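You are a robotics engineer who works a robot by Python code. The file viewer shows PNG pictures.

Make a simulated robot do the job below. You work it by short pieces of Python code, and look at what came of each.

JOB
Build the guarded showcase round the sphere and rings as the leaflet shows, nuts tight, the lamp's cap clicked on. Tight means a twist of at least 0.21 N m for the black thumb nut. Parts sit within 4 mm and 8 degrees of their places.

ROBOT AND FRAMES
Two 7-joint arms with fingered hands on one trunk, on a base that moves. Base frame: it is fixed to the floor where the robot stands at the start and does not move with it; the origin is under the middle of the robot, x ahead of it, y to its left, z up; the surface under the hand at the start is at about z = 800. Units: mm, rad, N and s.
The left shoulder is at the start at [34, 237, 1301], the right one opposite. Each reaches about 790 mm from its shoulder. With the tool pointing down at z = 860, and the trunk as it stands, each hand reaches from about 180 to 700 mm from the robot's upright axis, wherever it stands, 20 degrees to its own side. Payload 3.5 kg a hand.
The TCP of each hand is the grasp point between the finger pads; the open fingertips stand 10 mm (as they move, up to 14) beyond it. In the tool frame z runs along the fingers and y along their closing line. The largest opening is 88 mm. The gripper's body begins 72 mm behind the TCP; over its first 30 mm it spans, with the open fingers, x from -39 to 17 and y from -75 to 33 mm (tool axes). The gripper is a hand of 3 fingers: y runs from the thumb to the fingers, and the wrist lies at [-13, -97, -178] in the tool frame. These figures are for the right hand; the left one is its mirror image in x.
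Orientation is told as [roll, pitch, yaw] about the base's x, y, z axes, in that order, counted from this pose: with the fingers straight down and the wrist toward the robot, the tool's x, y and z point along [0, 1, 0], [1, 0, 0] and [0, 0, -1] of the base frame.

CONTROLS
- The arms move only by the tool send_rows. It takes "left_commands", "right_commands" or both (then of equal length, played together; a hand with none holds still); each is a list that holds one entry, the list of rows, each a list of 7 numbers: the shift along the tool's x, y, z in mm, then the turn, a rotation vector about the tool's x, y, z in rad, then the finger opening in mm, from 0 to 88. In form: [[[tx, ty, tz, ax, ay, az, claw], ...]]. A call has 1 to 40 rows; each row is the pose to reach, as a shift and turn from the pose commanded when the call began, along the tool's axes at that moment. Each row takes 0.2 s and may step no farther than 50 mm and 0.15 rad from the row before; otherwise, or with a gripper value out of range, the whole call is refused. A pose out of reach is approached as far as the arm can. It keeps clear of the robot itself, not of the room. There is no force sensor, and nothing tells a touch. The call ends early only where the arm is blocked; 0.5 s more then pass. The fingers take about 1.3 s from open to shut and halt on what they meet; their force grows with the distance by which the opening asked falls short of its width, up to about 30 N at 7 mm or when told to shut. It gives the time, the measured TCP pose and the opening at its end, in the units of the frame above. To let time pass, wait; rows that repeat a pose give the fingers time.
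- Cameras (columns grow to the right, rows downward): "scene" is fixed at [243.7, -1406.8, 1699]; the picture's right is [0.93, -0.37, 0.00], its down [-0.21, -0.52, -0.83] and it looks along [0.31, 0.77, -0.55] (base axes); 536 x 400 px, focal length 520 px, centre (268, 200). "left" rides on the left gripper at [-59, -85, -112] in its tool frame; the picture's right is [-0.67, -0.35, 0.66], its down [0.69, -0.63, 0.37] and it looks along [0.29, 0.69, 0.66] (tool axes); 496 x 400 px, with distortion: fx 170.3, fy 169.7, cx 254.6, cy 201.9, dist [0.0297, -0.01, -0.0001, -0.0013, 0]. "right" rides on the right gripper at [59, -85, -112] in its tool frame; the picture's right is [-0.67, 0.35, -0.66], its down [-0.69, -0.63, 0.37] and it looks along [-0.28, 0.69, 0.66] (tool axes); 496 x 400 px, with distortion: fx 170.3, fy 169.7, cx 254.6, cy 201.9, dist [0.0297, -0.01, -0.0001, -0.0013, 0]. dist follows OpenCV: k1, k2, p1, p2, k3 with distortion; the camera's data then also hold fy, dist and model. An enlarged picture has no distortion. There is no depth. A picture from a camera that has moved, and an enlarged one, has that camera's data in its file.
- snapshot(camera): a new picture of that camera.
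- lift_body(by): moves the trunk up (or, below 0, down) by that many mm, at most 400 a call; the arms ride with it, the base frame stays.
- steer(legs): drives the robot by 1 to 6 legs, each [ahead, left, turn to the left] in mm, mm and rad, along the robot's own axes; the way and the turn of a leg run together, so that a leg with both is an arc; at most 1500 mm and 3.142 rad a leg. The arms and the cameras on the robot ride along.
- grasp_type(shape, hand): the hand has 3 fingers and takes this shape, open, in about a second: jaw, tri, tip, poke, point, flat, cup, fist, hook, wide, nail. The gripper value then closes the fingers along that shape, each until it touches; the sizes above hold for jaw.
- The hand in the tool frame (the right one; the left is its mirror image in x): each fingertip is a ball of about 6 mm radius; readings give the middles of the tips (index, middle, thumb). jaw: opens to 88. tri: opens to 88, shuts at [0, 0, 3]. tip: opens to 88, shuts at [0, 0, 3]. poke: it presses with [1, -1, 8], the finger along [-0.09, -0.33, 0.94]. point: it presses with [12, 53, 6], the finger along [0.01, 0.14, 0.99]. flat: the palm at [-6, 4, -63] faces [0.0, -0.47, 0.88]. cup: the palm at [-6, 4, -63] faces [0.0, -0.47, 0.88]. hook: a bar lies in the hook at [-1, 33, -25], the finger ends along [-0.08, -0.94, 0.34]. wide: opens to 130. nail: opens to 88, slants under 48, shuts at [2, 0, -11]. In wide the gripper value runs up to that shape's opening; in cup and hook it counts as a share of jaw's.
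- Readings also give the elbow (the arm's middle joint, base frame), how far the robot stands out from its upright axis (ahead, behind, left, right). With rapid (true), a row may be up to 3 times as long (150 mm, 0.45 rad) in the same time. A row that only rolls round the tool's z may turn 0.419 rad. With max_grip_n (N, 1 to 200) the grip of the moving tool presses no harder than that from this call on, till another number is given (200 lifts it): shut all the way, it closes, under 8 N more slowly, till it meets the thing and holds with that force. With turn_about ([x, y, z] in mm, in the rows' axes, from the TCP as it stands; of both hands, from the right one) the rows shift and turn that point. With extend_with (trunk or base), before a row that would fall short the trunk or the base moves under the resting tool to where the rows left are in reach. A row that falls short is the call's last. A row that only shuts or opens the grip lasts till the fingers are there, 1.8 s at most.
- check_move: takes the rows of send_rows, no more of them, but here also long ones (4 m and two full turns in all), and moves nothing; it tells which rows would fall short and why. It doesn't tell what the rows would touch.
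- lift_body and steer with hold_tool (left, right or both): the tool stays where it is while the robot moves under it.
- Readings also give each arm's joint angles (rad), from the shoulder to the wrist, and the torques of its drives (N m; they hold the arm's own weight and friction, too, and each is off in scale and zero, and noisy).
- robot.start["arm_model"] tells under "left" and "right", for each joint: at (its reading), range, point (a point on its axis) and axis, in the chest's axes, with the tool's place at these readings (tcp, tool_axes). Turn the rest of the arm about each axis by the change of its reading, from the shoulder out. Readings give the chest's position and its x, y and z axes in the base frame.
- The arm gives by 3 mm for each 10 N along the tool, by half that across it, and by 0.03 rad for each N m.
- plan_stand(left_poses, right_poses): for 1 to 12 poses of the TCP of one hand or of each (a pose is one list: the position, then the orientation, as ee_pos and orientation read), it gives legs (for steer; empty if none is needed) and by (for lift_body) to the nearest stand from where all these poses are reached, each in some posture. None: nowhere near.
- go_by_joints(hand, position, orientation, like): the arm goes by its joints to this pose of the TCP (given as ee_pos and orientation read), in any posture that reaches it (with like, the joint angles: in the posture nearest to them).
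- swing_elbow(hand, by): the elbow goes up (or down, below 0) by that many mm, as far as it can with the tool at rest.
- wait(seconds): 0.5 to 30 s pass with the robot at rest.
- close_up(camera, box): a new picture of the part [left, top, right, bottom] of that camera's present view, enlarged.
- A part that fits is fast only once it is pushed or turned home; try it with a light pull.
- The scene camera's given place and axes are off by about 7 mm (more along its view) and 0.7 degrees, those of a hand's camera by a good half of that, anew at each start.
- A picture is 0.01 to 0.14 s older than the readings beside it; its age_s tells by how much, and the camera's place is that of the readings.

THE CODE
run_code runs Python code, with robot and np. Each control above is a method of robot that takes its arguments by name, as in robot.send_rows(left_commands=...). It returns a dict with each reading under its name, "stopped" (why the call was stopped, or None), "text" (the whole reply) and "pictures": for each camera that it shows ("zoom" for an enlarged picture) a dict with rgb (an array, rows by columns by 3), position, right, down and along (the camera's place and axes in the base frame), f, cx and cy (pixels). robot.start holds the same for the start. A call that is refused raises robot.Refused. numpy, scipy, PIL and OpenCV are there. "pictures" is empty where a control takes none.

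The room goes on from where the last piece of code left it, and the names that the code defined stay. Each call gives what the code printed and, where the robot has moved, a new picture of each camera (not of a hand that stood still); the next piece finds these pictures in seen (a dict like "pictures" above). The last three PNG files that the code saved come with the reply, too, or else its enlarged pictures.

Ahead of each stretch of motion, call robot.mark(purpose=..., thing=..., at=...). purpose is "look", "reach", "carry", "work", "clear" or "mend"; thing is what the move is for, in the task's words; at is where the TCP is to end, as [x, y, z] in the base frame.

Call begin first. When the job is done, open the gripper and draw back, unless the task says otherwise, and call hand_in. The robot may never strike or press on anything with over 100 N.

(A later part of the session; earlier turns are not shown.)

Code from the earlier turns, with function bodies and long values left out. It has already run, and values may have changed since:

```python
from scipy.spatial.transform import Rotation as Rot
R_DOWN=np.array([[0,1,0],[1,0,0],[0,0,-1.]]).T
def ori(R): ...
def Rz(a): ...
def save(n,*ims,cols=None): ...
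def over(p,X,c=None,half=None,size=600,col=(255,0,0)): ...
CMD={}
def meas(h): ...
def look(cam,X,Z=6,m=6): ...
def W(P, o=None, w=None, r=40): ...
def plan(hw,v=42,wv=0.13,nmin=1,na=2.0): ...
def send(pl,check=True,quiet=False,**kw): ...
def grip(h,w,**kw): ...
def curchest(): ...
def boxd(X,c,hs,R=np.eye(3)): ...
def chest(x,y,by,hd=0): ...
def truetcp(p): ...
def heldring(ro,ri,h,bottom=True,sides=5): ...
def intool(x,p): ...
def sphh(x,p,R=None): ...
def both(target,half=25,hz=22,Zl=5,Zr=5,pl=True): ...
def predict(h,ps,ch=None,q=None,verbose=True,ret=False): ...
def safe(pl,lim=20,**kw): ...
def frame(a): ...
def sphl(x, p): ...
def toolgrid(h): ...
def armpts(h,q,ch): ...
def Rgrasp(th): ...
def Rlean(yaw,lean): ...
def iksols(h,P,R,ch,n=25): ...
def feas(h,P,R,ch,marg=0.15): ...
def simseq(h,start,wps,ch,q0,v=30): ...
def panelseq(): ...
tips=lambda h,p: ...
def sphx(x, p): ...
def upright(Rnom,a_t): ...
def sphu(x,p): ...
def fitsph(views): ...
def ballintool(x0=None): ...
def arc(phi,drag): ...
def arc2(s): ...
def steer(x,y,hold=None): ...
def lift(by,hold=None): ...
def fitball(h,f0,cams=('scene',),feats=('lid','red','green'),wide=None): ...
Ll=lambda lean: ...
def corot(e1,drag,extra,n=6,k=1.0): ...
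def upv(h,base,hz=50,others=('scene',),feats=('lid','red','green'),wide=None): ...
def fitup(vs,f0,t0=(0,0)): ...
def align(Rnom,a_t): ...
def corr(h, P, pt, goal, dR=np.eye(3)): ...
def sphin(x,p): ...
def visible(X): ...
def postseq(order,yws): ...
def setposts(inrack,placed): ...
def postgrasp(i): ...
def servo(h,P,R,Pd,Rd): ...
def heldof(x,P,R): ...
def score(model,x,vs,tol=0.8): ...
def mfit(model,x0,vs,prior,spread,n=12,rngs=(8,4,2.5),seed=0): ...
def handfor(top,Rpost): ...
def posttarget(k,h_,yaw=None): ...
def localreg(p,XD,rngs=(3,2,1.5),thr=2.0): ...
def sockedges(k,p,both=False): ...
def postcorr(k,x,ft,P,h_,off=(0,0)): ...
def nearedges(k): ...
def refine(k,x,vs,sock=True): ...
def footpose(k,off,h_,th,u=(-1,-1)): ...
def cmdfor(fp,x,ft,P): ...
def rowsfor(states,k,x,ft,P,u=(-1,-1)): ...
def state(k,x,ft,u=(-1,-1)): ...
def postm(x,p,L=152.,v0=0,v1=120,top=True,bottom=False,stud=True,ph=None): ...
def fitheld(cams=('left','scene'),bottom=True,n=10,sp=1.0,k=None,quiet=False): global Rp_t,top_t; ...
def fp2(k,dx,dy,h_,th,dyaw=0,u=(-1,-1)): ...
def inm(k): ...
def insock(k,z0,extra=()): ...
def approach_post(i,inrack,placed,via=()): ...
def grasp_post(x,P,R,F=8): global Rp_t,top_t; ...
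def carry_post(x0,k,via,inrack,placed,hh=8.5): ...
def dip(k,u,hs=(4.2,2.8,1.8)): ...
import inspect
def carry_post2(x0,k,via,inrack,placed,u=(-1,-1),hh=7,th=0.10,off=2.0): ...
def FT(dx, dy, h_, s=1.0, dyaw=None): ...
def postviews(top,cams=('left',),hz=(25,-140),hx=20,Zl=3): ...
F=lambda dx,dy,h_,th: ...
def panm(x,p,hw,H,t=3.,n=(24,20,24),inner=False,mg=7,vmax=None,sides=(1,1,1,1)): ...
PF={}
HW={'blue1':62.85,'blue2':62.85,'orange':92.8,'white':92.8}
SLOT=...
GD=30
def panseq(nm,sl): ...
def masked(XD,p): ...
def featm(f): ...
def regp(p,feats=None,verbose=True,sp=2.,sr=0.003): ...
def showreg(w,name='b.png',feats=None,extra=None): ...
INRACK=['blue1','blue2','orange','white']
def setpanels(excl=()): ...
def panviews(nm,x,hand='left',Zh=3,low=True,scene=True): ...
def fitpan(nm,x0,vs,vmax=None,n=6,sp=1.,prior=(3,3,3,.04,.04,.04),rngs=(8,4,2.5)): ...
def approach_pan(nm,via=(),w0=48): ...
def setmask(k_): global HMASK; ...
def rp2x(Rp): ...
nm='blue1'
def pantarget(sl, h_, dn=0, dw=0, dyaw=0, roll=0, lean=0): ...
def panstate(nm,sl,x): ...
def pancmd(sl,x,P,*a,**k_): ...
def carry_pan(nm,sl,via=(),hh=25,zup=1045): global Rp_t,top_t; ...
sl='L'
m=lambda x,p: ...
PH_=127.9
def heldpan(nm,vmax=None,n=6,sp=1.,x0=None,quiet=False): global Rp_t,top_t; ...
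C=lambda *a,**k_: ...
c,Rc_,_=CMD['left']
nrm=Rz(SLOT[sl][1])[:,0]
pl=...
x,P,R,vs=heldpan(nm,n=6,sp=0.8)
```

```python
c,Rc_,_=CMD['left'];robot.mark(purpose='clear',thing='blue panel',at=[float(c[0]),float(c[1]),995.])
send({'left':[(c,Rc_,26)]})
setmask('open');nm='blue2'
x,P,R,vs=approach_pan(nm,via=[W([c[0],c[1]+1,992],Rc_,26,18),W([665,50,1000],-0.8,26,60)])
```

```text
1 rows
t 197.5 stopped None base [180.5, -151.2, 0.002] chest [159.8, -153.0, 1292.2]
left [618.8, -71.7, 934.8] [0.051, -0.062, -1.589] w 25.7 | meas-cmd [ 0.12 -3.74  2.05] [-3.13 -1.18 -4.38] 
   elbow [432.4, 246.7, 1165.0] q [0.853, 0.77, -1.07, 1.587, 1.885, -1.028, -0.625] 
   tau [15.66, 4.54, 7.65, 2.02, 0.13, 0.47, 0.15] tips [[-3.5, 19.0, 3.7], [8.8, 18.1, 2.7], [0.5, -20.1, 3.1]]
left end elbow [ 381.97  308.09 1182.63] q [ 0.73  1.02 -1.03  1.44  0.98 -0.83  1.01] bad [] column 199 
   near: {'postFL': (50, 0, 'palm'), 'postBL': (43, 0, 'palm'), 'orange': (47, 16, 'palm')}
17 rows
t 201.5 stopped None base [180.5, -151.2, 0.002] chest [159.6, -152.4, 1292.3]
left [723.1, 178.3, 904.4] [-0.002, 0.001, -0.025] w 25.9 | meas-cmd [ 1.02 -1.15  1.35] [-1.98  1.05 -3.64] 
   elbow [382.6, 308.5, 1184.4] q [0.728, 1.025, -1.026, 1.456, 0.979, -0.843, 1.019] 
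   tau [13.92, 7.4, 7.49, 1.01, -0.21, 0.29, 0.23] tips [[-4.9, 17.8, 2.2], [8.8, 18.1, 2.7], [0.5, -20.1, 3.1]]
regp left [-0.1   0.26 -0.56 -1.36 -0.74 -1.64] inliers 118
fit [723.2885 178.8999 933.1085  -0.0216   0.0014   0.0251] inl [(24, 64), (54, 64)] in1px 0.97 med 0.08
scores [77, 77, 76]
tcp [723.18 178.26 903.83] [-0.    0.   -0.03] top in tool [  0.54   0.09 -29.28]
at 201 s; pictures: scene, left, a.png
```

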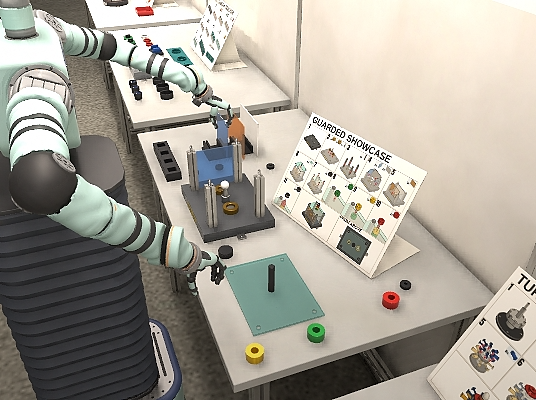

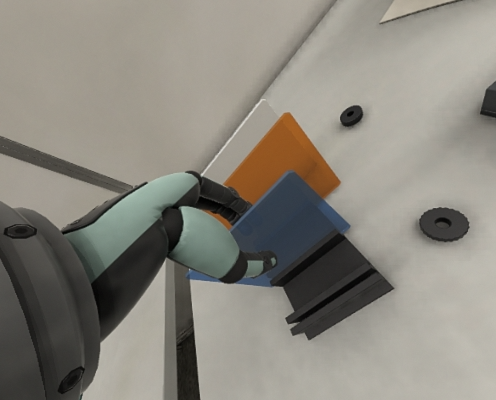

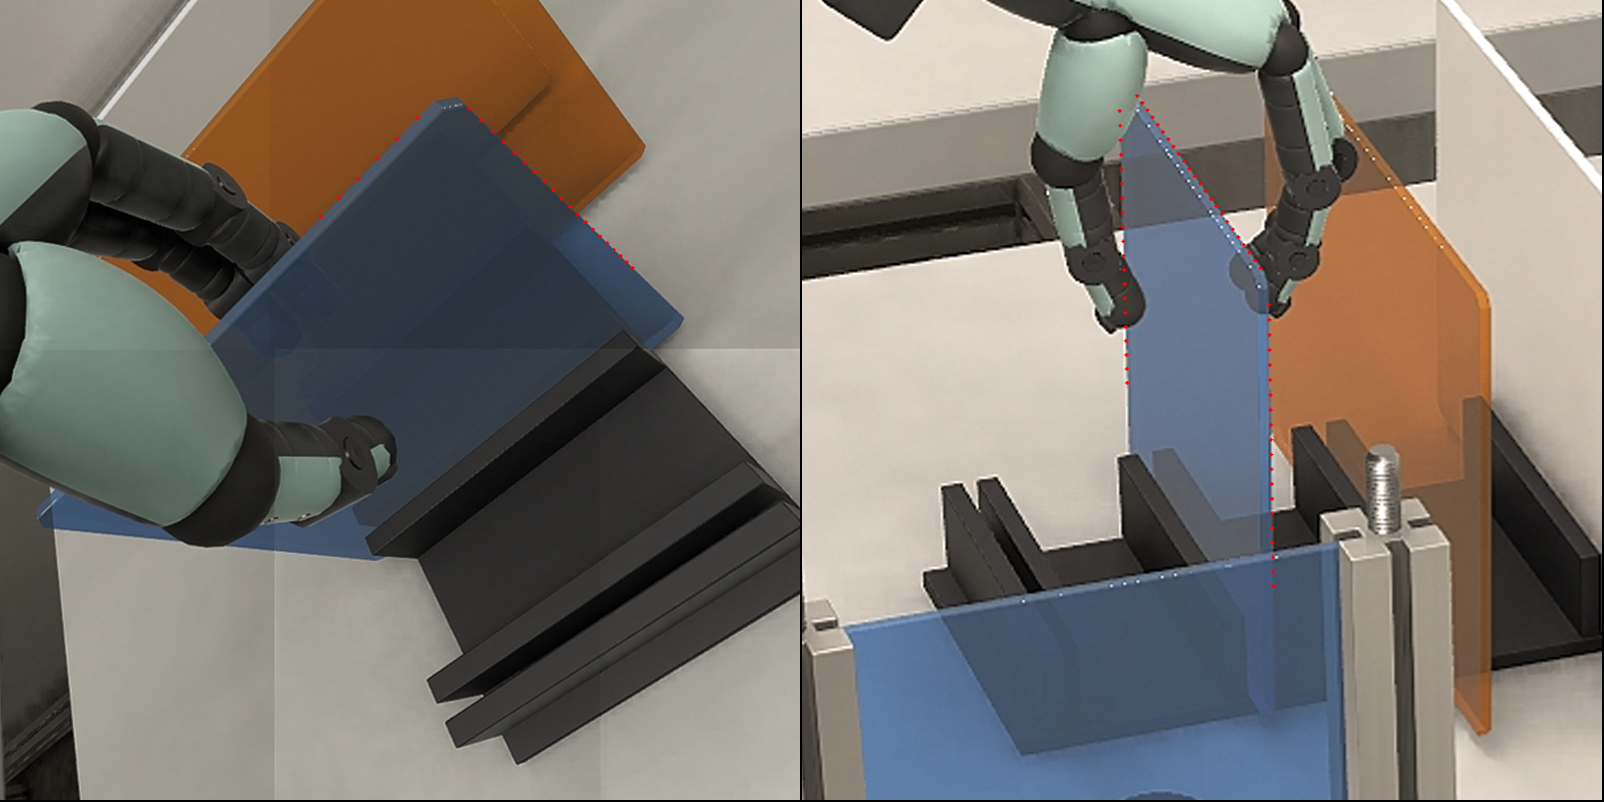

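```python
c,Rc_,_=CMD['left']
send({'left':[(c,Rc_,0)]},max_grip_n=10)
setmask('shut');P,R=meas('left');top_t,Rp_t=heldof(PF[nm],P,R)
x,P,R,vs=heldpan(nm,vmax=95)
```

```text
1 rows
t 203.2 stopped None base [180.5, -151.2, 0.002] chest [159.9, -152.3, 1292.3]
left [723.3, 178.4, 904.1] [-0.002, 0.001, -0.025] w 0.4 | meas-cmd [ 1.22 -1.05  1.05] [-1.98  1.05 -3.64] 
   elbow [382.6, 308.5, 1184.4] q [0.728, 1.025, -1.026, 1.456, 0.979, -0.843, 1.019] 
   tau [14.58, 7.61, 7.71, 1.33, -0.29, 0.34, 0.16] tips [[-5.3, 5.0, 3.1], [9.6, 5.8, 3.1], [-0.9, -5.7, 1.6]]
regp left [-0.21  0.1  -0.59 -0.94 -1.01 -1.5 ] inliers 121
fit [721.8595 178.9723 933.1836  -0.0289   0.0001   0.0136] inl [(45, 64), (47, 64)] in1px 0.98 med 0.10
scores [93, 92, 92, 92, 91, 91]
top in tool [  0.59  -1.44 -29.64] rel rot(tool) [13.63  2.63  2.38] tcp [723.29 178.26 903.54]
at 203 s; pictures: scene, left, a.png
```

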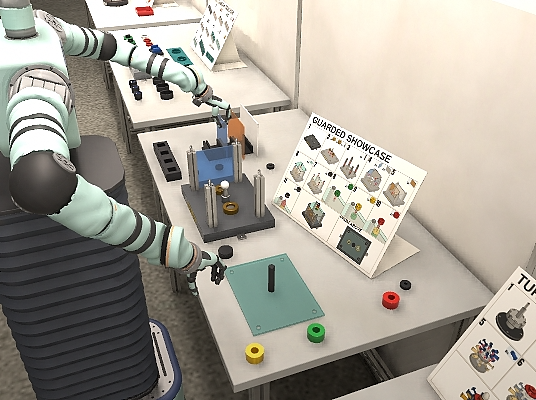

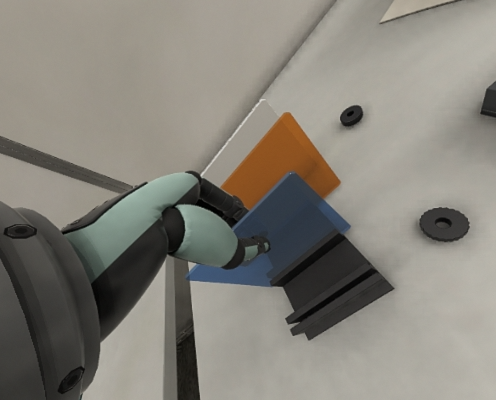

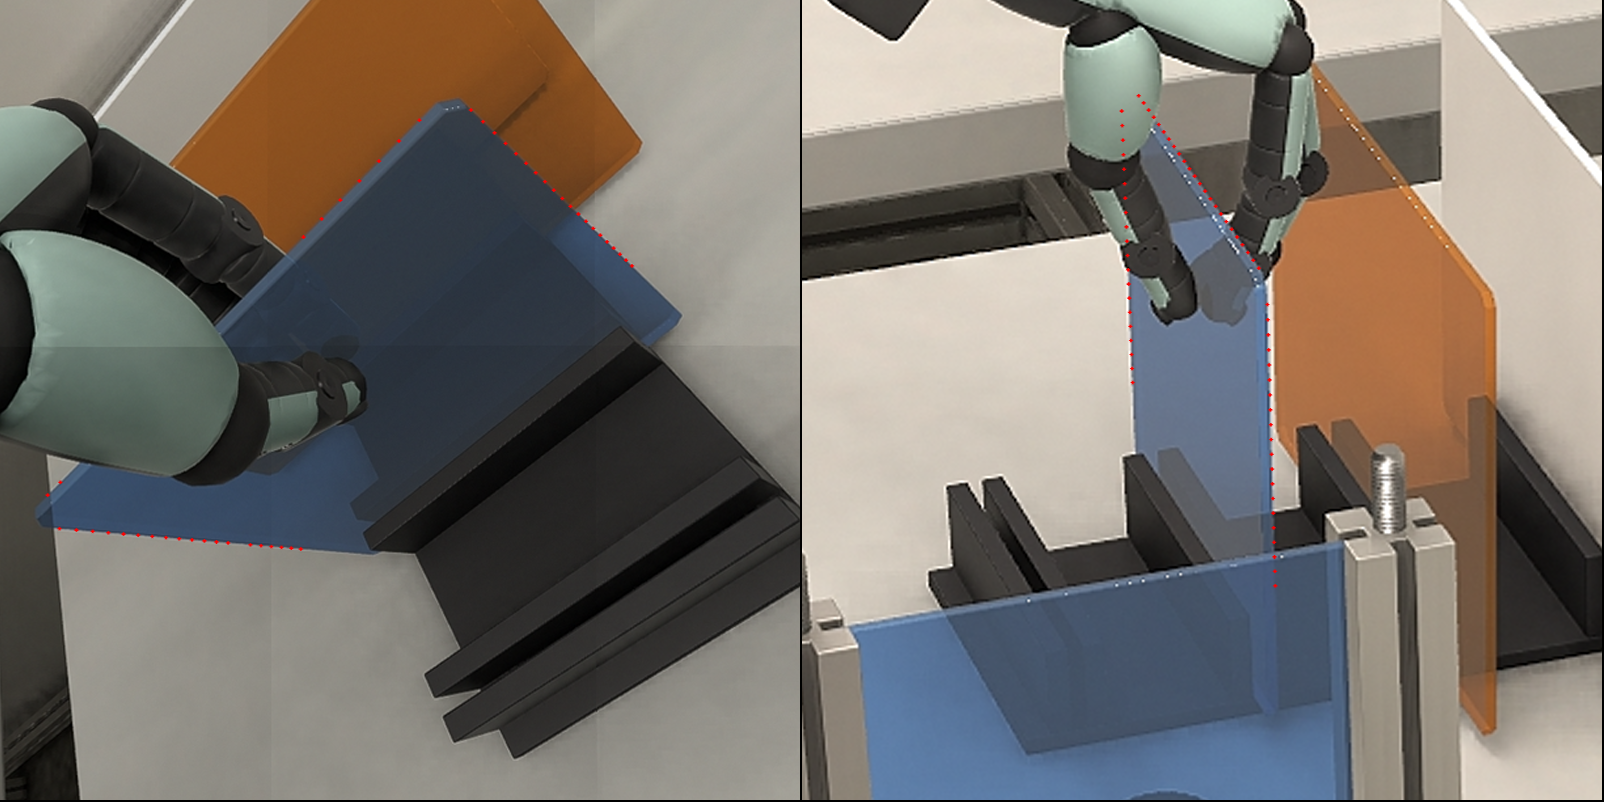

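```python
def carry_pan(nm,sl,via=(),hh=25,zup=1045,ln=0.05,first=16):
    global top_t,Rp_t
    if nm in INRACK: INRACK.remove(nm)
    setpanels()
    P,R=truetcp(vs[0]);c,Rc_,_=CMD['left']
    bot,Rp=pantarget(sl,hh)
    Rp_t=R_DOWN.T@Rot.from_rotvec([0,ln,0]).as_matrix();top_t=np.array([top_t[0],-1.0+ln*33,top_t[2]+1])
    Pd,Rh=handfor(bot+[0,0,PH_],Rp)
    c3,R3_=servo('left',P,R,Pd,Rh)
    robot.mark(purpose='carry',thing=nm.rstrip('12')+' panel to its slots',at=[float(Pd[0]),float(Pd[1]),929.])
    p1=plan({'left':[W(c+[0,0,40],Rc_,0)]},v=first,na=1.2)['left']
    old=CMD['left'];CMD['left']=[p1[-1][0],p1[-1][1],0]
    p2=plan({'left':[W([c[0],c[1],zup],Rc_,0,25),*[W([v_[0],v_[1],c3[2]+12],None if len(v_)<3 else v_[2],0,50) for v_ in via],W(c3+[0,0,12],R3_,0,8),W(c3,R3_)]},v=40,wv=0.125,na=2.2)['left'];CMD['left']=old
    return {'left':p1+p2}
sl='R';pl=carry_pan(nm,sl,via=[(700,85,-0.35)])
for P_,R_,w_ in pl['left']: print(P_,ori(R_)[2].round(2), 'bottom %.0f'%(P_[2]-PH_+GD))
safe(pl)
x,P,R,vs=heldpan(nm,n=14,sp=1.8);panstate(nm,sl,x)
```

```text
[722.08 179.45 910.62] -0.02 bottom 813
[722.08 179.45 923.05] -0.02 bottom 825
[722.08 179.45 935.48] -0.02 bottom 838
[722.08 179.45 943.05] -0.02 bottom 845
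[722.08 179.45 956.83] -0.02 bottom 859
[722.08 179.45 991.42] -0.02 bottom 894
[ 721.81  178.3  1030.75] -0.03 bottom 933
[ 716.02  153.51 1058.86] -0.11 bottom 961
[ 708.03  119.35 1076.81] -0.23 bottom 979
[ 699.68   84.06 1089.59] -0.35 bottom 992
[ 691.23   48.78 1095.07] -0.48 bottom 997
[ 682.72   13.57 1095.47] -0.6 bottom 998
[ 674.2   -21.64 1095.47] -0.72 bottom 998
[ 665.68  -56.85 1095.47] -0.85 bottom 998
[ 657.16  -92.06 1095.47] -0.97 bottom 998
[ 648.64 -127.27 1095.47] -1.09 bottom 998
[ 640.12 -162.48 1095.47] -1.21 bottom 998
[ 631.6  -197.68 1095.47] -1.34 bottom 998
[ 623.08 -232.89 1095.47] -1.46 bottom 998
[ 615.6  -263.8  1095.06] -1.57 bottom 997
[ 614.47 -268.47 1083.47] -1.59 bottom 986
left end elbow [ 508.16   96.25 1225.74] q [ 1.28  0.35 -1.05  1.42  1.85 -1.24 -0.06] bad [] column 191 
   near: {'orange': (52, 0, 'palm')}
21 rows
t 207.8 stopped None base [180.5, -151.2, 0.002] chest [159.4, -153.9, 1292.1]
left [611.7, -269.7, 1085.3] [0.005, -0.049, -1.59] w 0.0 | meas-cmd [-2.77 -1.23  1.83] [ 0.94 -2.35 -4.13] 
   elbow [505.1, 99.5, 1224.4] q [1.276, 0.358, -1.047, 1.454, 1.843, -1.248, -0.033] 
   tau [18.39, 2.8, 8.45, 1.44, 0.0, 0.75, 0.13] tips [[-5.3, 5.0, 3.1], [9.6, 5.8, 3.1], [-0.9, -5.7, 1.6]]
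regp left [ 0.46 -1.87 -0.31  2.5   0.31 -1.4 ] inliers 233
fit [ 613.1947 -272.8981 1114.7755   -1.6338    0.0286    0.0032] inl [(63, 88), (77, 88)] in1px 0.98 med 0.19
scores [144, 143, 143, 143, 142, 142, 142, 141, 140, 139, 139, 139, 138, 62]
top in tool [  1.36   2.89 -29.92] rel rot(tool) [74.82 -9.99 42.44] tcp [ 612.   -271.38 1084.75]
corners (normal,width,z): - [-2.26 -3.43 27.54]  + [ 3.11 -3.54 26.92]  roll,lean,yaw mrad [ -4.36  28.42 -42.85]
at 208 s; pictures: scene, left, a.png
```

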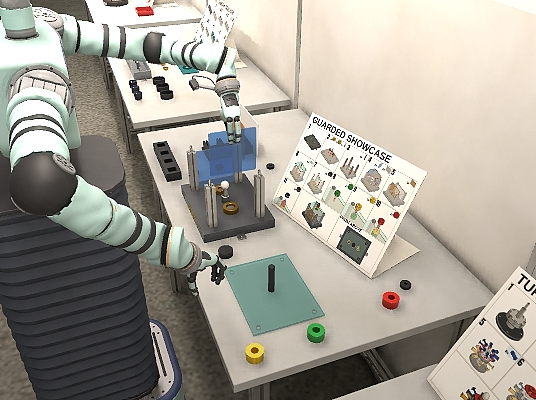

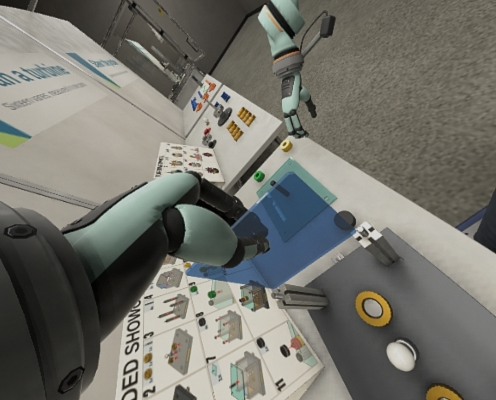

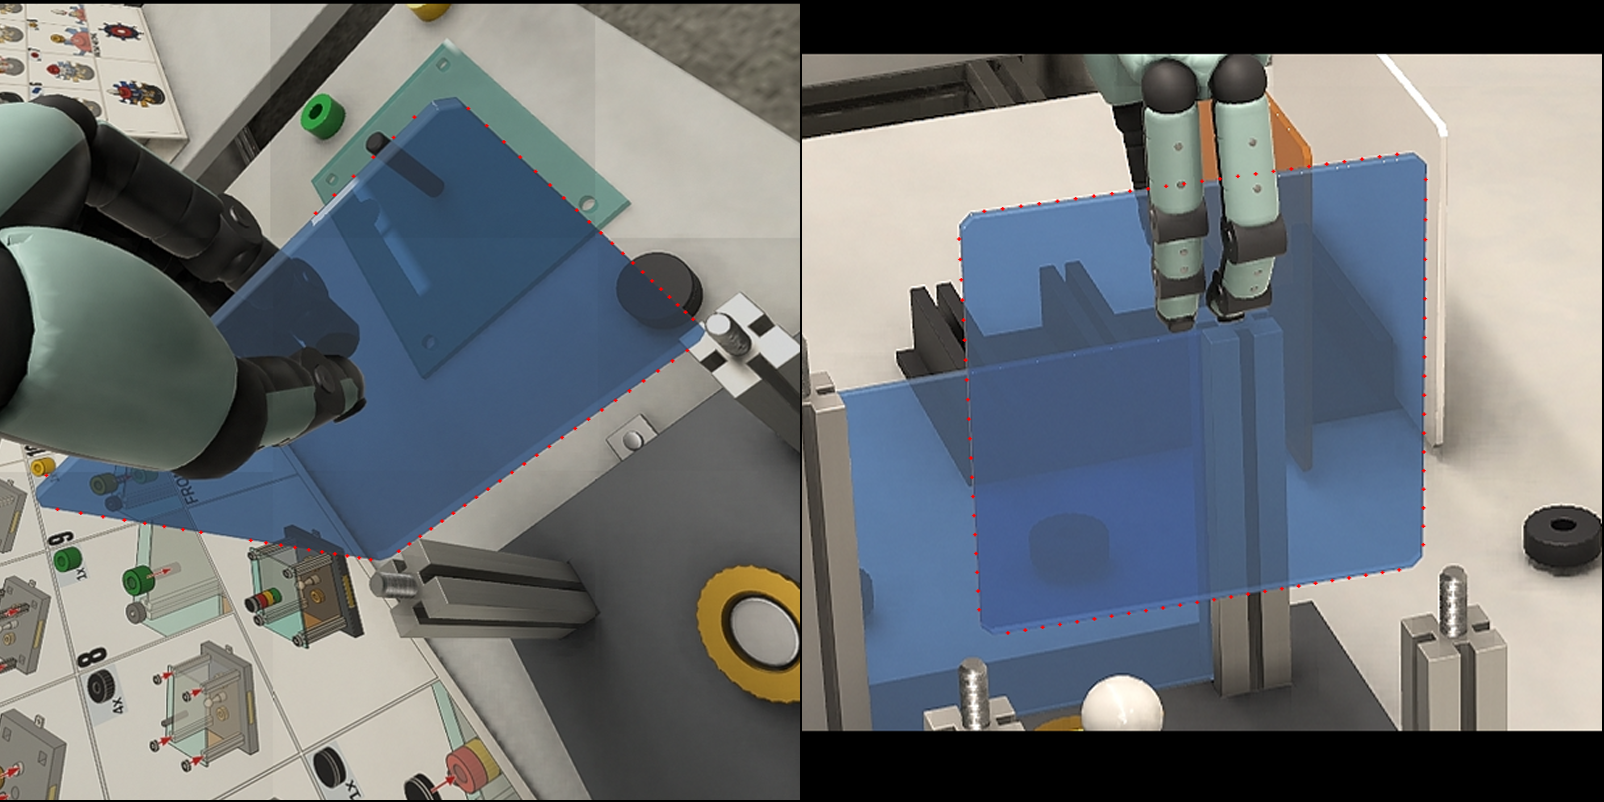

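```python
FEATS=['plate','nut1','nut2','nut3','FL','BL','BR','FR','cap','lid']
pl=plan({'left':[W(*C(21,0,0,0,-0.01,0.003),0,3),W(*C(6,0,0,0,-0.015,0))]},v=9,wv=0.035,na=1.2)
safe(pl);x,P,R,vs=heldpan(nm,n=8,sp=1.0);panstate(nm,sl,x);showreg(vs[0])
```

```text
left end elbow [ 501.84  101.41 1208.02] q [ 1.21  0.35 -1.05  1.42  1.8  -1.19 -0.07] bad [] column 182 
   near: {}
4 rows
t 208.9 stopped None base [180.5, -151.2, 0.002] chest [159.4, -154.4, 1292.1]
left [619.2, -266.8, 1065.4] [-0.005, -0.078, -1.551] w 0.0 | meas-cmd [ 0.11 -1.4   3.14] [-0.14 -3.74 -8.75] 
   elbow [506.2, 106.4, 1208.2] q [1.218, 0.36, -1.044, 1.442, 1.798, -1.196, -0.061] 
   tau [17.8, 3.06, 8.19, 1.75, 0.04, 0.64, 0.1] tips [[-5.3, 5.0, 3.1], [9.6, 5.8, 3.1], [-0.9, -5.7, 1.6]]
regp left [-1.12  0.65  0.07  0.14 -1.52  0.8 ] inliers 449
fit [ 620.6306 -267.9236 1094.3659   -1.5949   -0.001     0.0138] inl [(63, 88), (75, 88)] in1px 0.99 med 0.14
scores [135, 135, 135, 133, 132, 132, 131, 131]
top in tool [  2.18   4.12 -28.59] rel rot(tool) [ 76.92 -12.09  43.91] tcp [ 618.31 -266.09 1065.55]
corners (normal,width,z): - [-1.14  2.57  7.65]  + [-0.63  2.56  5.91]  roll,lean,yaw mrad [-13.8   -1.31  -4.03]
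at 209 s; pictures: scene, left, a.png, b.png
```

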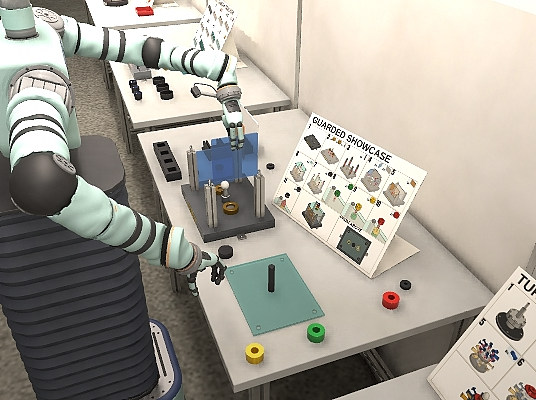

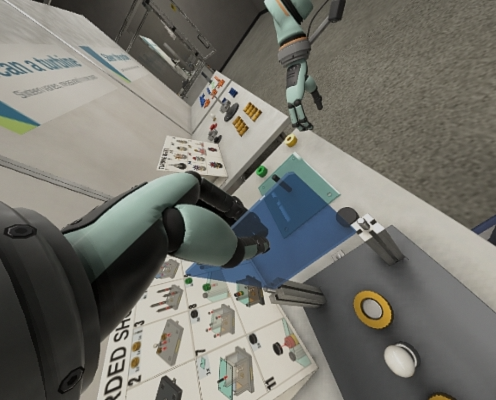

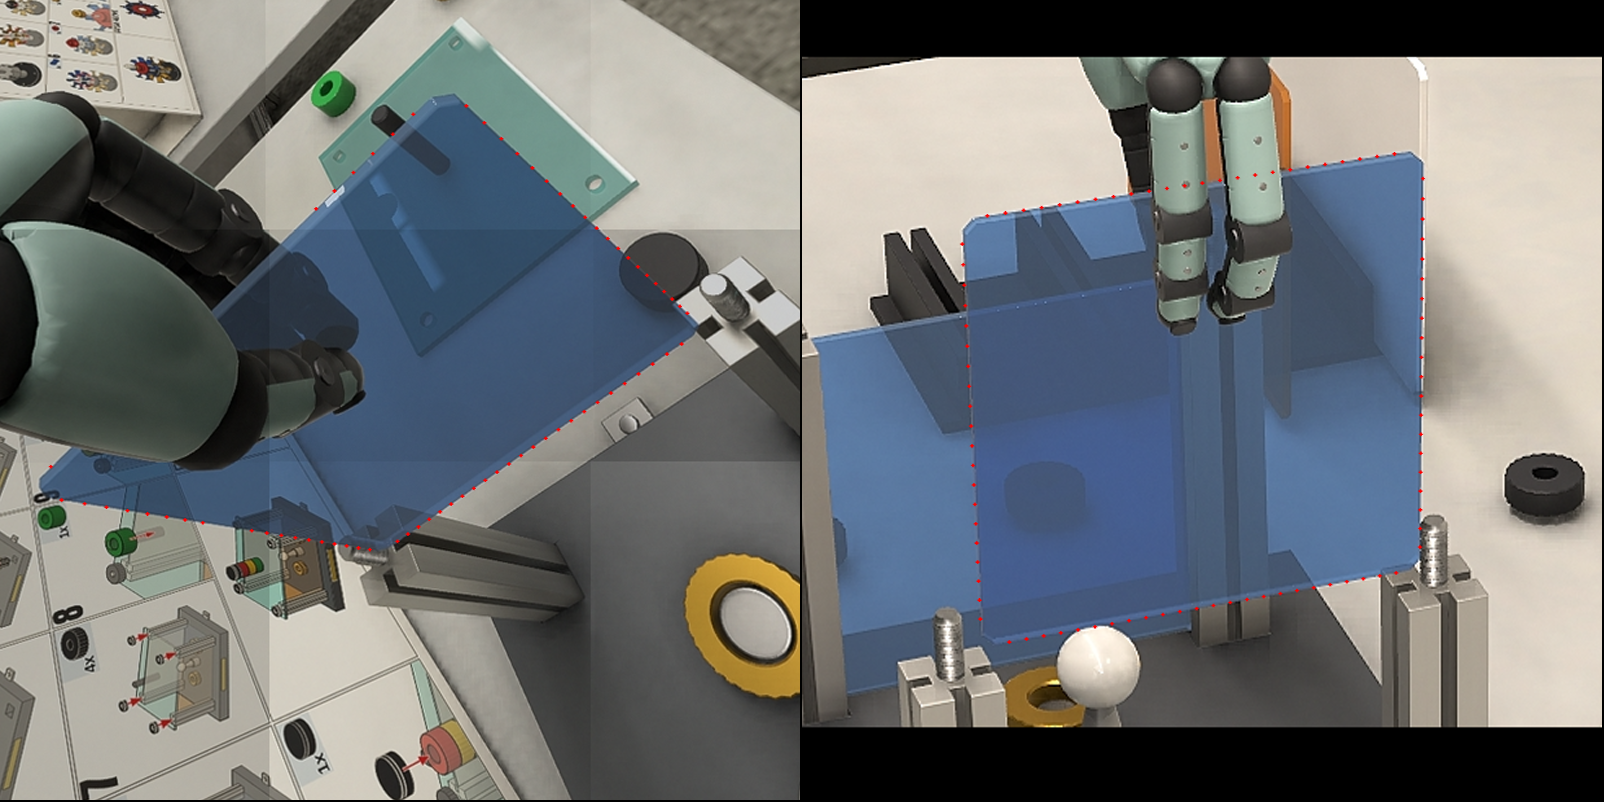

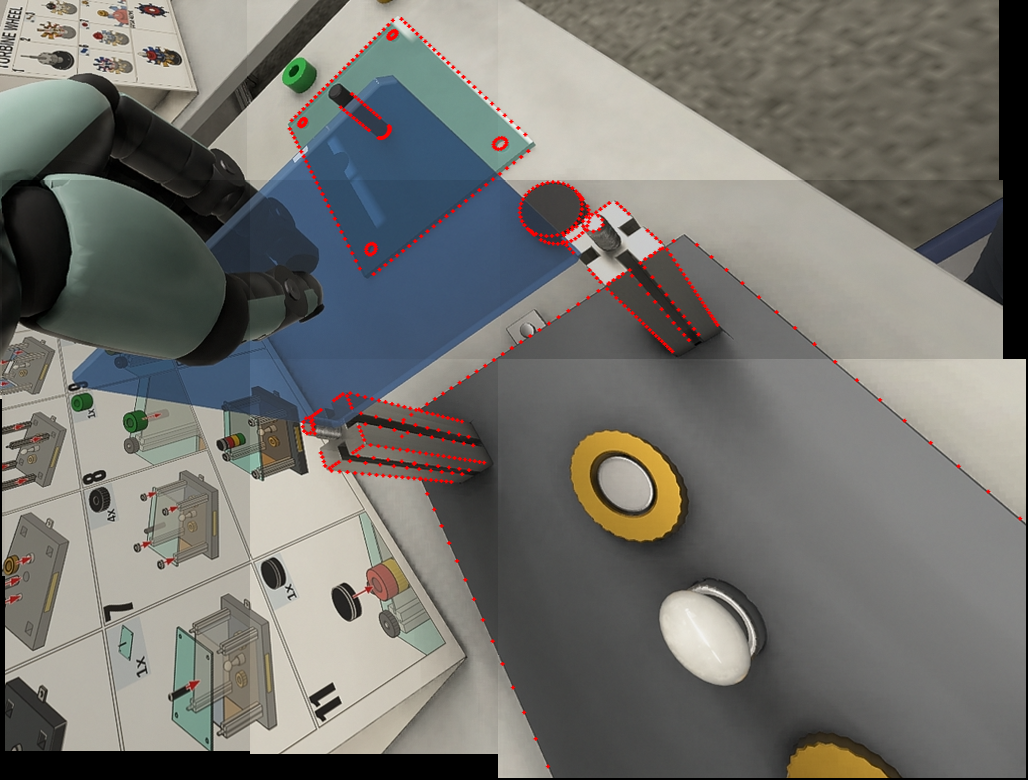

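```python
pl=plan({'left':[W(*C(5.0,0,0,0,-0.014,0),0,1),W(*C(2.2,0,0,0,-0.014,0))]},v=3,wv=0.04,na=1.0)
safe(pl);x,P,R,vs=heldpan(nm,n=6,sp=0.7);panstate(nm,sl,x)
```

```text
left end elbow [ 500.83  101.35 1205.3 ] q [ 1.21  0.35 -1.05  1.43  1.78 -1.18 -0.07] bad [] column 181 
   near: {}
3 rows
t 209.8 stopped None base [180.5, -151.2, 0.002] chest [159.4, -154.3, 1292.1]
left [615.9, -267.0, 1060.3] [-0.005, -0.077, -1.54] w 0.0 | meas-cmd [-0.62 -0.63  2.61] [-0.45 -3.89 -1.77] 
   elbow [503.8, 102.9, 1207.2] q [1.21, 0.36, -1.052, 1.452, 1.775, -1.182, -0.045] 
   tau [18.07, 2.77, 8.04, 1.56, 0.0, 0.68, 0.12] tips [[-5.3, 5.0, 3.1], [9.6, 5.8, 3.1], [-0.9, -5.7, 1.6]]
regp left [-1.82 -0.55 -1.11  1.17 -0.32 -1.18] inliers 467
fit [ 617.8629 -268.693  1088.9775   -1.587     0.0002    0.0155] inl [(64, 88), (74, 88)] in1px 0.93 med 0.21
scores [122, 122, 119, 119, 118, 115]
top in tool [  3.69   3.56 -29.7 ] rel rot(tool) [ 76.26 -12.57  44.99] tcp [ 614.   -267.5  1059.11]
corners (normal,width,z): - [ 0.03 -0.39  2.37]  + [-0.46 -0.41  0.42]  roll,lean,yaw mrad [-15.49  -0.06   3.92]
at 210 s; pictures: scene, left, a.png
```

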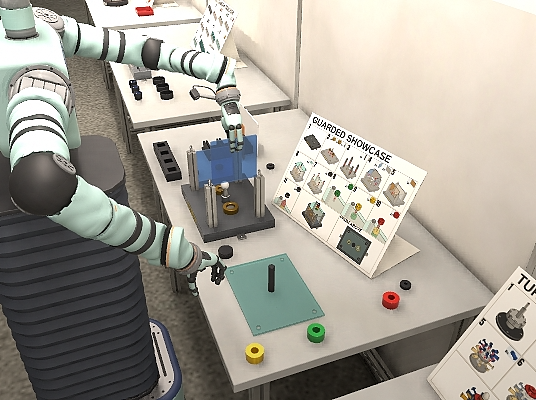

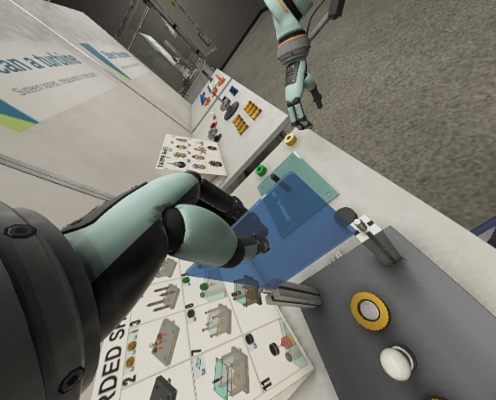

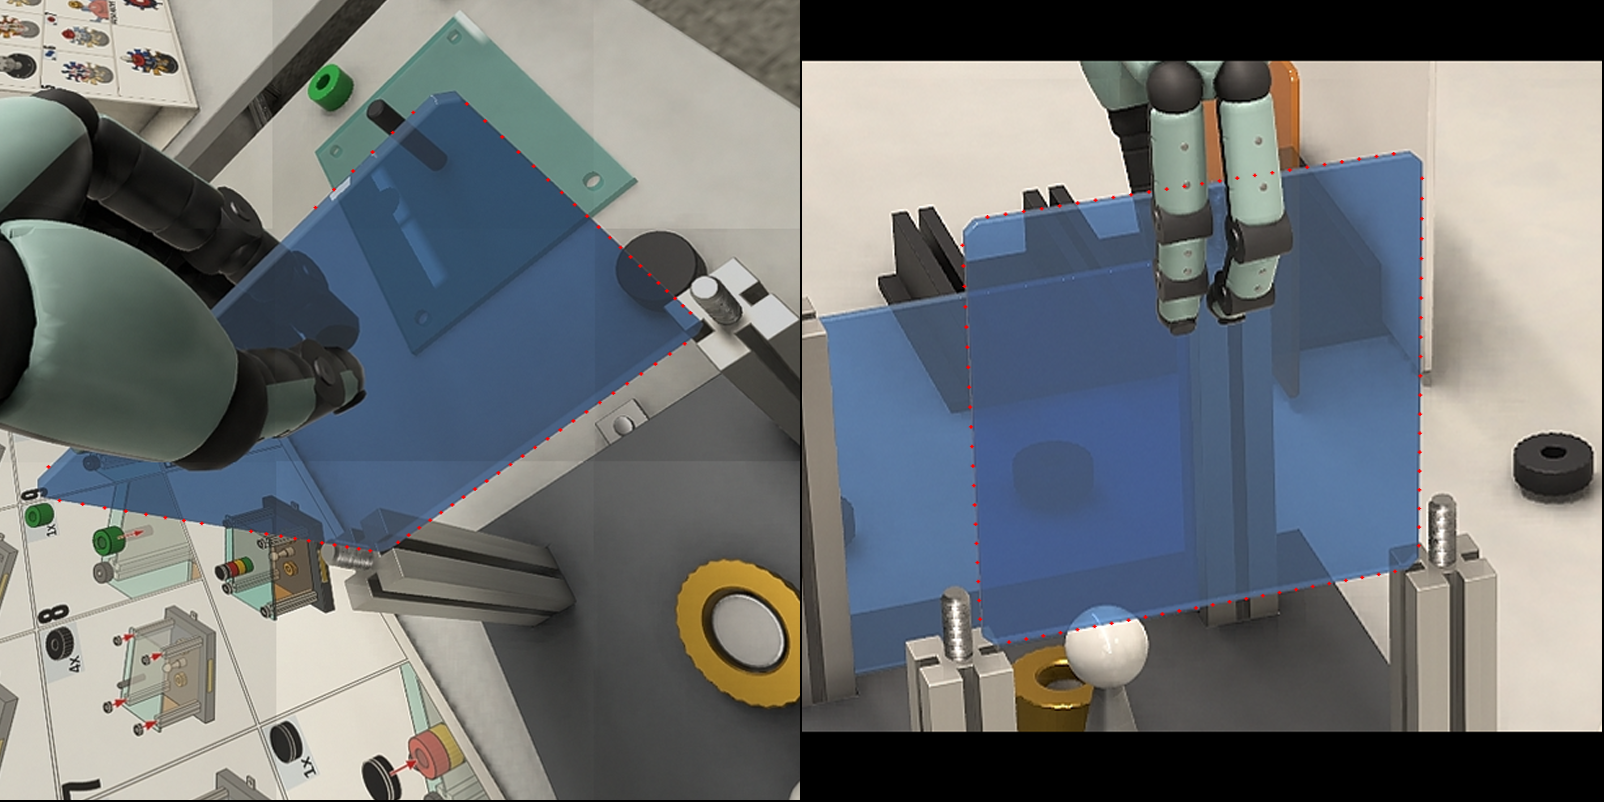

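```python
c,Rc_,_=CMD['left'];nrm=Rz(SLOT[sl][1])[:,0]
pl=plan({'left':[W(c+nrm*0.2+[0,0,-4],Rc_,0,1),W(c+nrm*0.2+[0,0,-10],Rc_)]},v=4,wv=0.04,na=1.0)
safe(pl);x,P,R,vs=heldpan(nm,n=6,sp=0.8);cs,rv=panstate(nm,sl,x)
```

```text
left end elbow [ 498.87  100.52 1199.69] q [ 1.19  0.34 -1.06  1.41  1.77 -1.17 -0.08] bad [] column 177 
   near: {}
4 rows
t 210.9 stopped None base [180.5, -151.2, 0.002] chest [159.3, -154.2, 1292.1]
left [615.5, -267.3, 1049.6] [-0.005, -0.077, -1.54] w 0.0 | meas-cmd [-1.01 -0.73  1.91] [-0.45 -3.89 -1.77] 
   elbow [501.0, 105.1, 1203.0] q [1.192, 0.351, -1.059, 1.442, 1.758, -1.169, -0.063] 
   tau [17.86, 1.99, 8.11, 1.51, 0.1, 0.62, 0.19] tips [[-5.3, 5.0, 3.1], [9.6, 5.8, 3.1], [-0.9, -5.7, 1.6]]
regp left [-1.13  0.73  0.25  2.04 -0.24 -0.78] inliers 448
fit [ 617.3367 -269.0156 1078.3516   -1.5872    0.0005    0.0162] inl [(63, 88), (76, 88)] in1px 0.97 med 0.13
scores [132, 132, 131, 130, 129, 128]
top in tool [  2.8    4.84 -28.39] rel rot(tool) [ 75.65 -13.27  45.64] tcp [ 614.32 -266.4  1049.69]
corners (normal,width,z): - [ 0.32 -1.01 -8.21]  + [ -0.14  -1.03 -10.25]  roll,lean,yaw mrad [-16.23   0.18   3.65]
at 211 s; pictures: scene, left, a.png
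```

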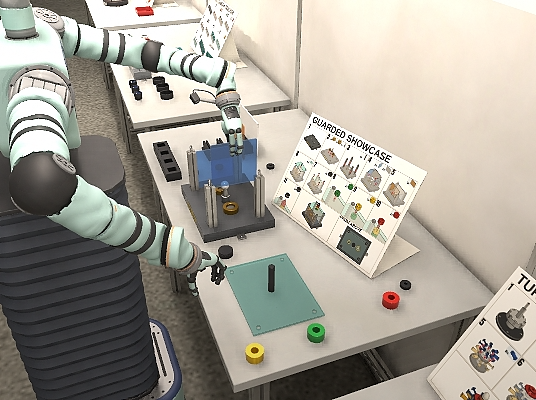

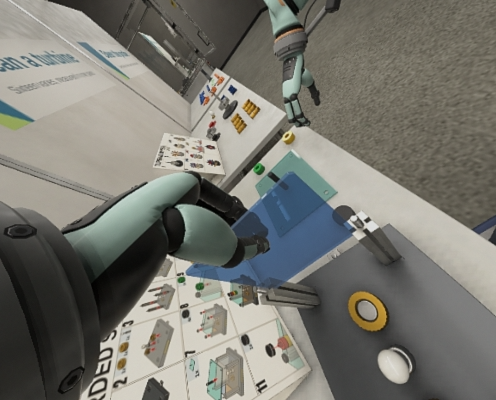

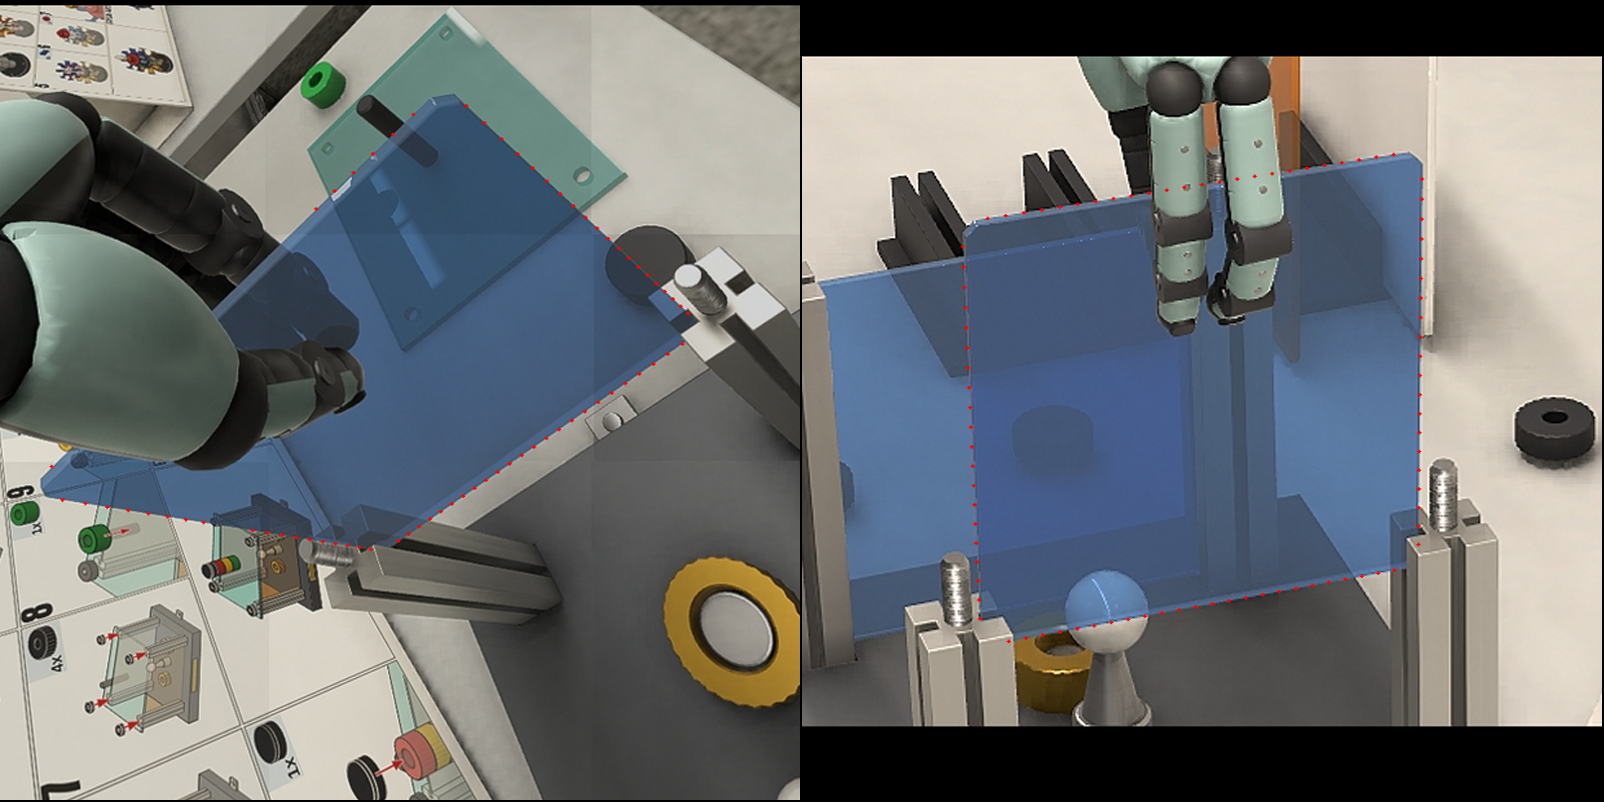

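```python
pl=plan({'left':[W(*C(-30,0,0,0,-0.003,0),0,5),W(*C(-115,0,0,0,0,0),0,3),W(*C(-130.0,0,0,0,0,0))]},v=17,wv=0.04,na=2.5)
safe(pl)
def seated(nm,sl):
    b,yw,_=SLOT[sl];x0=np.array([b[0],b[1],957.9,yw,0,0]);bb=np.array([x0[:3]+Rz(yw)@[0,a*(HW[nm]+20),h_] for a in(-1,1) for h_ in(25,-PH_-8)])
    p=look('scene',bb);m=lambda x,p:panm(x,p,HW[nm]-12,PH_,sides=(1,0,0,0))
    y=mfit(m,x0,[p],[.3,.3,5,.003,.02,.02],np.array([0,0,2,0,0,0]),n=5,rngs=(6,3,2))
    save('a.png',over(p,visible(panm(y,p,HW[nm],PH_)[0]),size=900));return y
y=seated(nm,sl)
if y[2]<960:
    c,Rc_,_=CMD['left'];robot.mark(purpose='clear',thing='blue panel',at=[float(c[0]),float(c[1]),995.])
    send({'left':[(c,Rc_,26)]});y=seated(nm,sl)
```

```text
left end elbow [ 467.79   81.89 1136.99] q [ 1.    0.22 -1.1   1.2   1.63 -1.   -0.37] bad [] column 127 
   near: {'postBR': (29, 8, 'palm'), 'postFR': (45, 8, 'palm')}
9 rows
t 213.0 stopped None base [180.5, -151.2, 0.002] chest [159.0, -154.2, 1292.2]
left [615.1, -267.9, 928.5] [0.01, -0.075, -1.544] w 0.0 | meas-cmd [-0.83 -1.45  1.61] [ 2.5  -2.56 -0.96] 
   elbow [469.2, 84.0, 1140.2] q [1.0, 0.232, -1.11, 1.23, 1.614, -1.004, -0.333] 
   tau [16.02, 1.56, 5.34, 2.8, 0.06, 0.33, 0.16] tips [[-5.5, 4.3, 3.5], [9.6, 5.8, 3.1], [-0.4, -6.6, 3.0]]
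fit [ 616.2797 -268.8841  955.6591   -1.5908   -0.       -0.0039] inl [(18, 24)] in1px 0.94 med 0.06
scores [17, 16, 16, 16, 16]
1 rows
t 214.6 stopped None base [180.5, -151.2, 0.002] chest [159.1, -154.3, 1292.1]
left [614.7, -268.8, 929.4] [0.01, -0.075, -1.544] w 23.2 | meas-cmd [-1.23 -2.35  2.51] [ 2.5  -2.56 -0.96] 
   elbow [469.2, 84.0, 1140.2] q [1.0, 0.229, -1.112, 1.225, 1.614, -1.002, -0.337] 
   tau [16.73, 1.11, 6.27, 2.6, 0.02, 0.51, 0.1] tips [[-4.6, 18.0, 4.3], [8.6, 18.8, 3.4], [0.1, -20.2, 3.6]]
fit [ 616.2797 -268.8886  958.1646   -1.5909   -0.       -0.0006] inl [(17, 24)] in1px 1.00 med 0.04
scores [18, 18, 18, 18, 17]
at 215 s; pictures: scene, left, a.png
```

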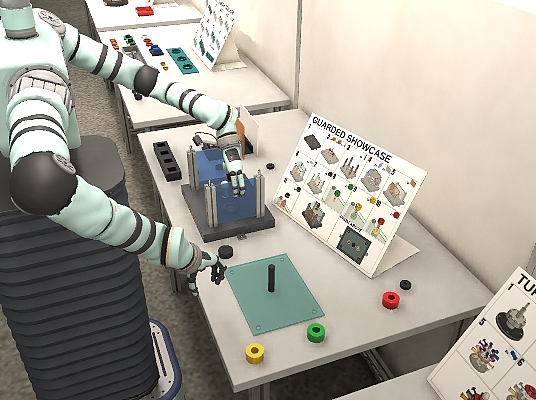

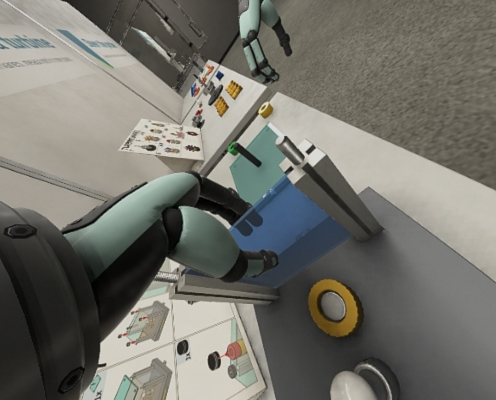

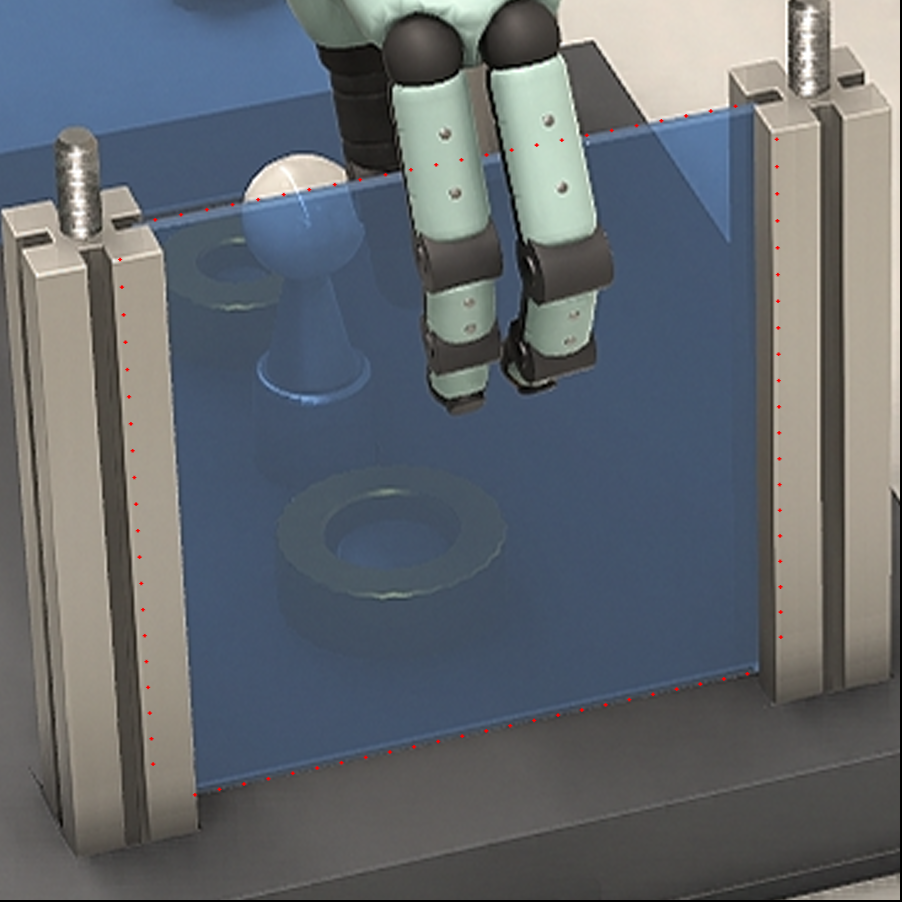

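```python
src=inspect.getsource(approach_pan).replace('Rg,26,25','Rg,w0,25').replace('Rg,26)]','Rg,w0)]').replace('w0=48','w0=26');exec(src)
setmask('open');nm='white';pan_t=np.array([0.8,-1.0,-29.]);FEATS=['plate','nut1','nut2','nut3','FL','BL','BR','FR']
c,Rc_,_=CMD['left']
x,P,R,vs=approach_pan(nm,via=[W([c[0],c[1]+1,1000],Rc_,26,18),W([720,-30,1010],-0.7,22,60)],w0=20)
```

```text
left end elbow [ 453.63  215.94 1172.89] q [ 0.94  0.68 -0.96  0.75  1.26 -0.75  0.46] bad [] column 132 
   near: {'postBR': (36, 0, 'palm'), 'postFR': (50, 0, 'palm'), 'orange': (33, 17, 'palm')}
18 rows
t 218.8 stopped None base [180.5, -151.2, 0.002] chest [160.5, -152.7, 1291.3]
left [822.7, 174.5, 904.4] [0.003, -0.004, -0.024] w 18.8 | meas-cmd [ 0.75 -3.16  0.21] [ 2.91 -4.07 -3.76] 
   elbow [452.1, 221.6, 1170.4] q [0.925, 0.688, -0.93, 0.796, 1.216, -0.77, 0.496] 
   tau [18.7, 5.87, 5.25, 1.57, -0.19, 0.44, 0.18] tips [[-4.6, 16.2, 4.1], [8.4, 16.2, 3.1], [-1.2, -16.9, 3.1]]
regp left [ 0.12 -0.02  0.62 -1.12 -1.17  0.02] inliers 60
fit [822.5434 177.2832 933.4652  -0.0203   0.0005   0.0171] inl [(51, 64), (46, 64)] in1px 0.96 med 0.16
scores [89, 77, 70]
tcp [822.95 174.36 905.05] [ 0.   -0.01 -0.02] top in tool [  2.97  -0.33 -28.41]
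at 219 s; pictures: scene, left, a.png
```

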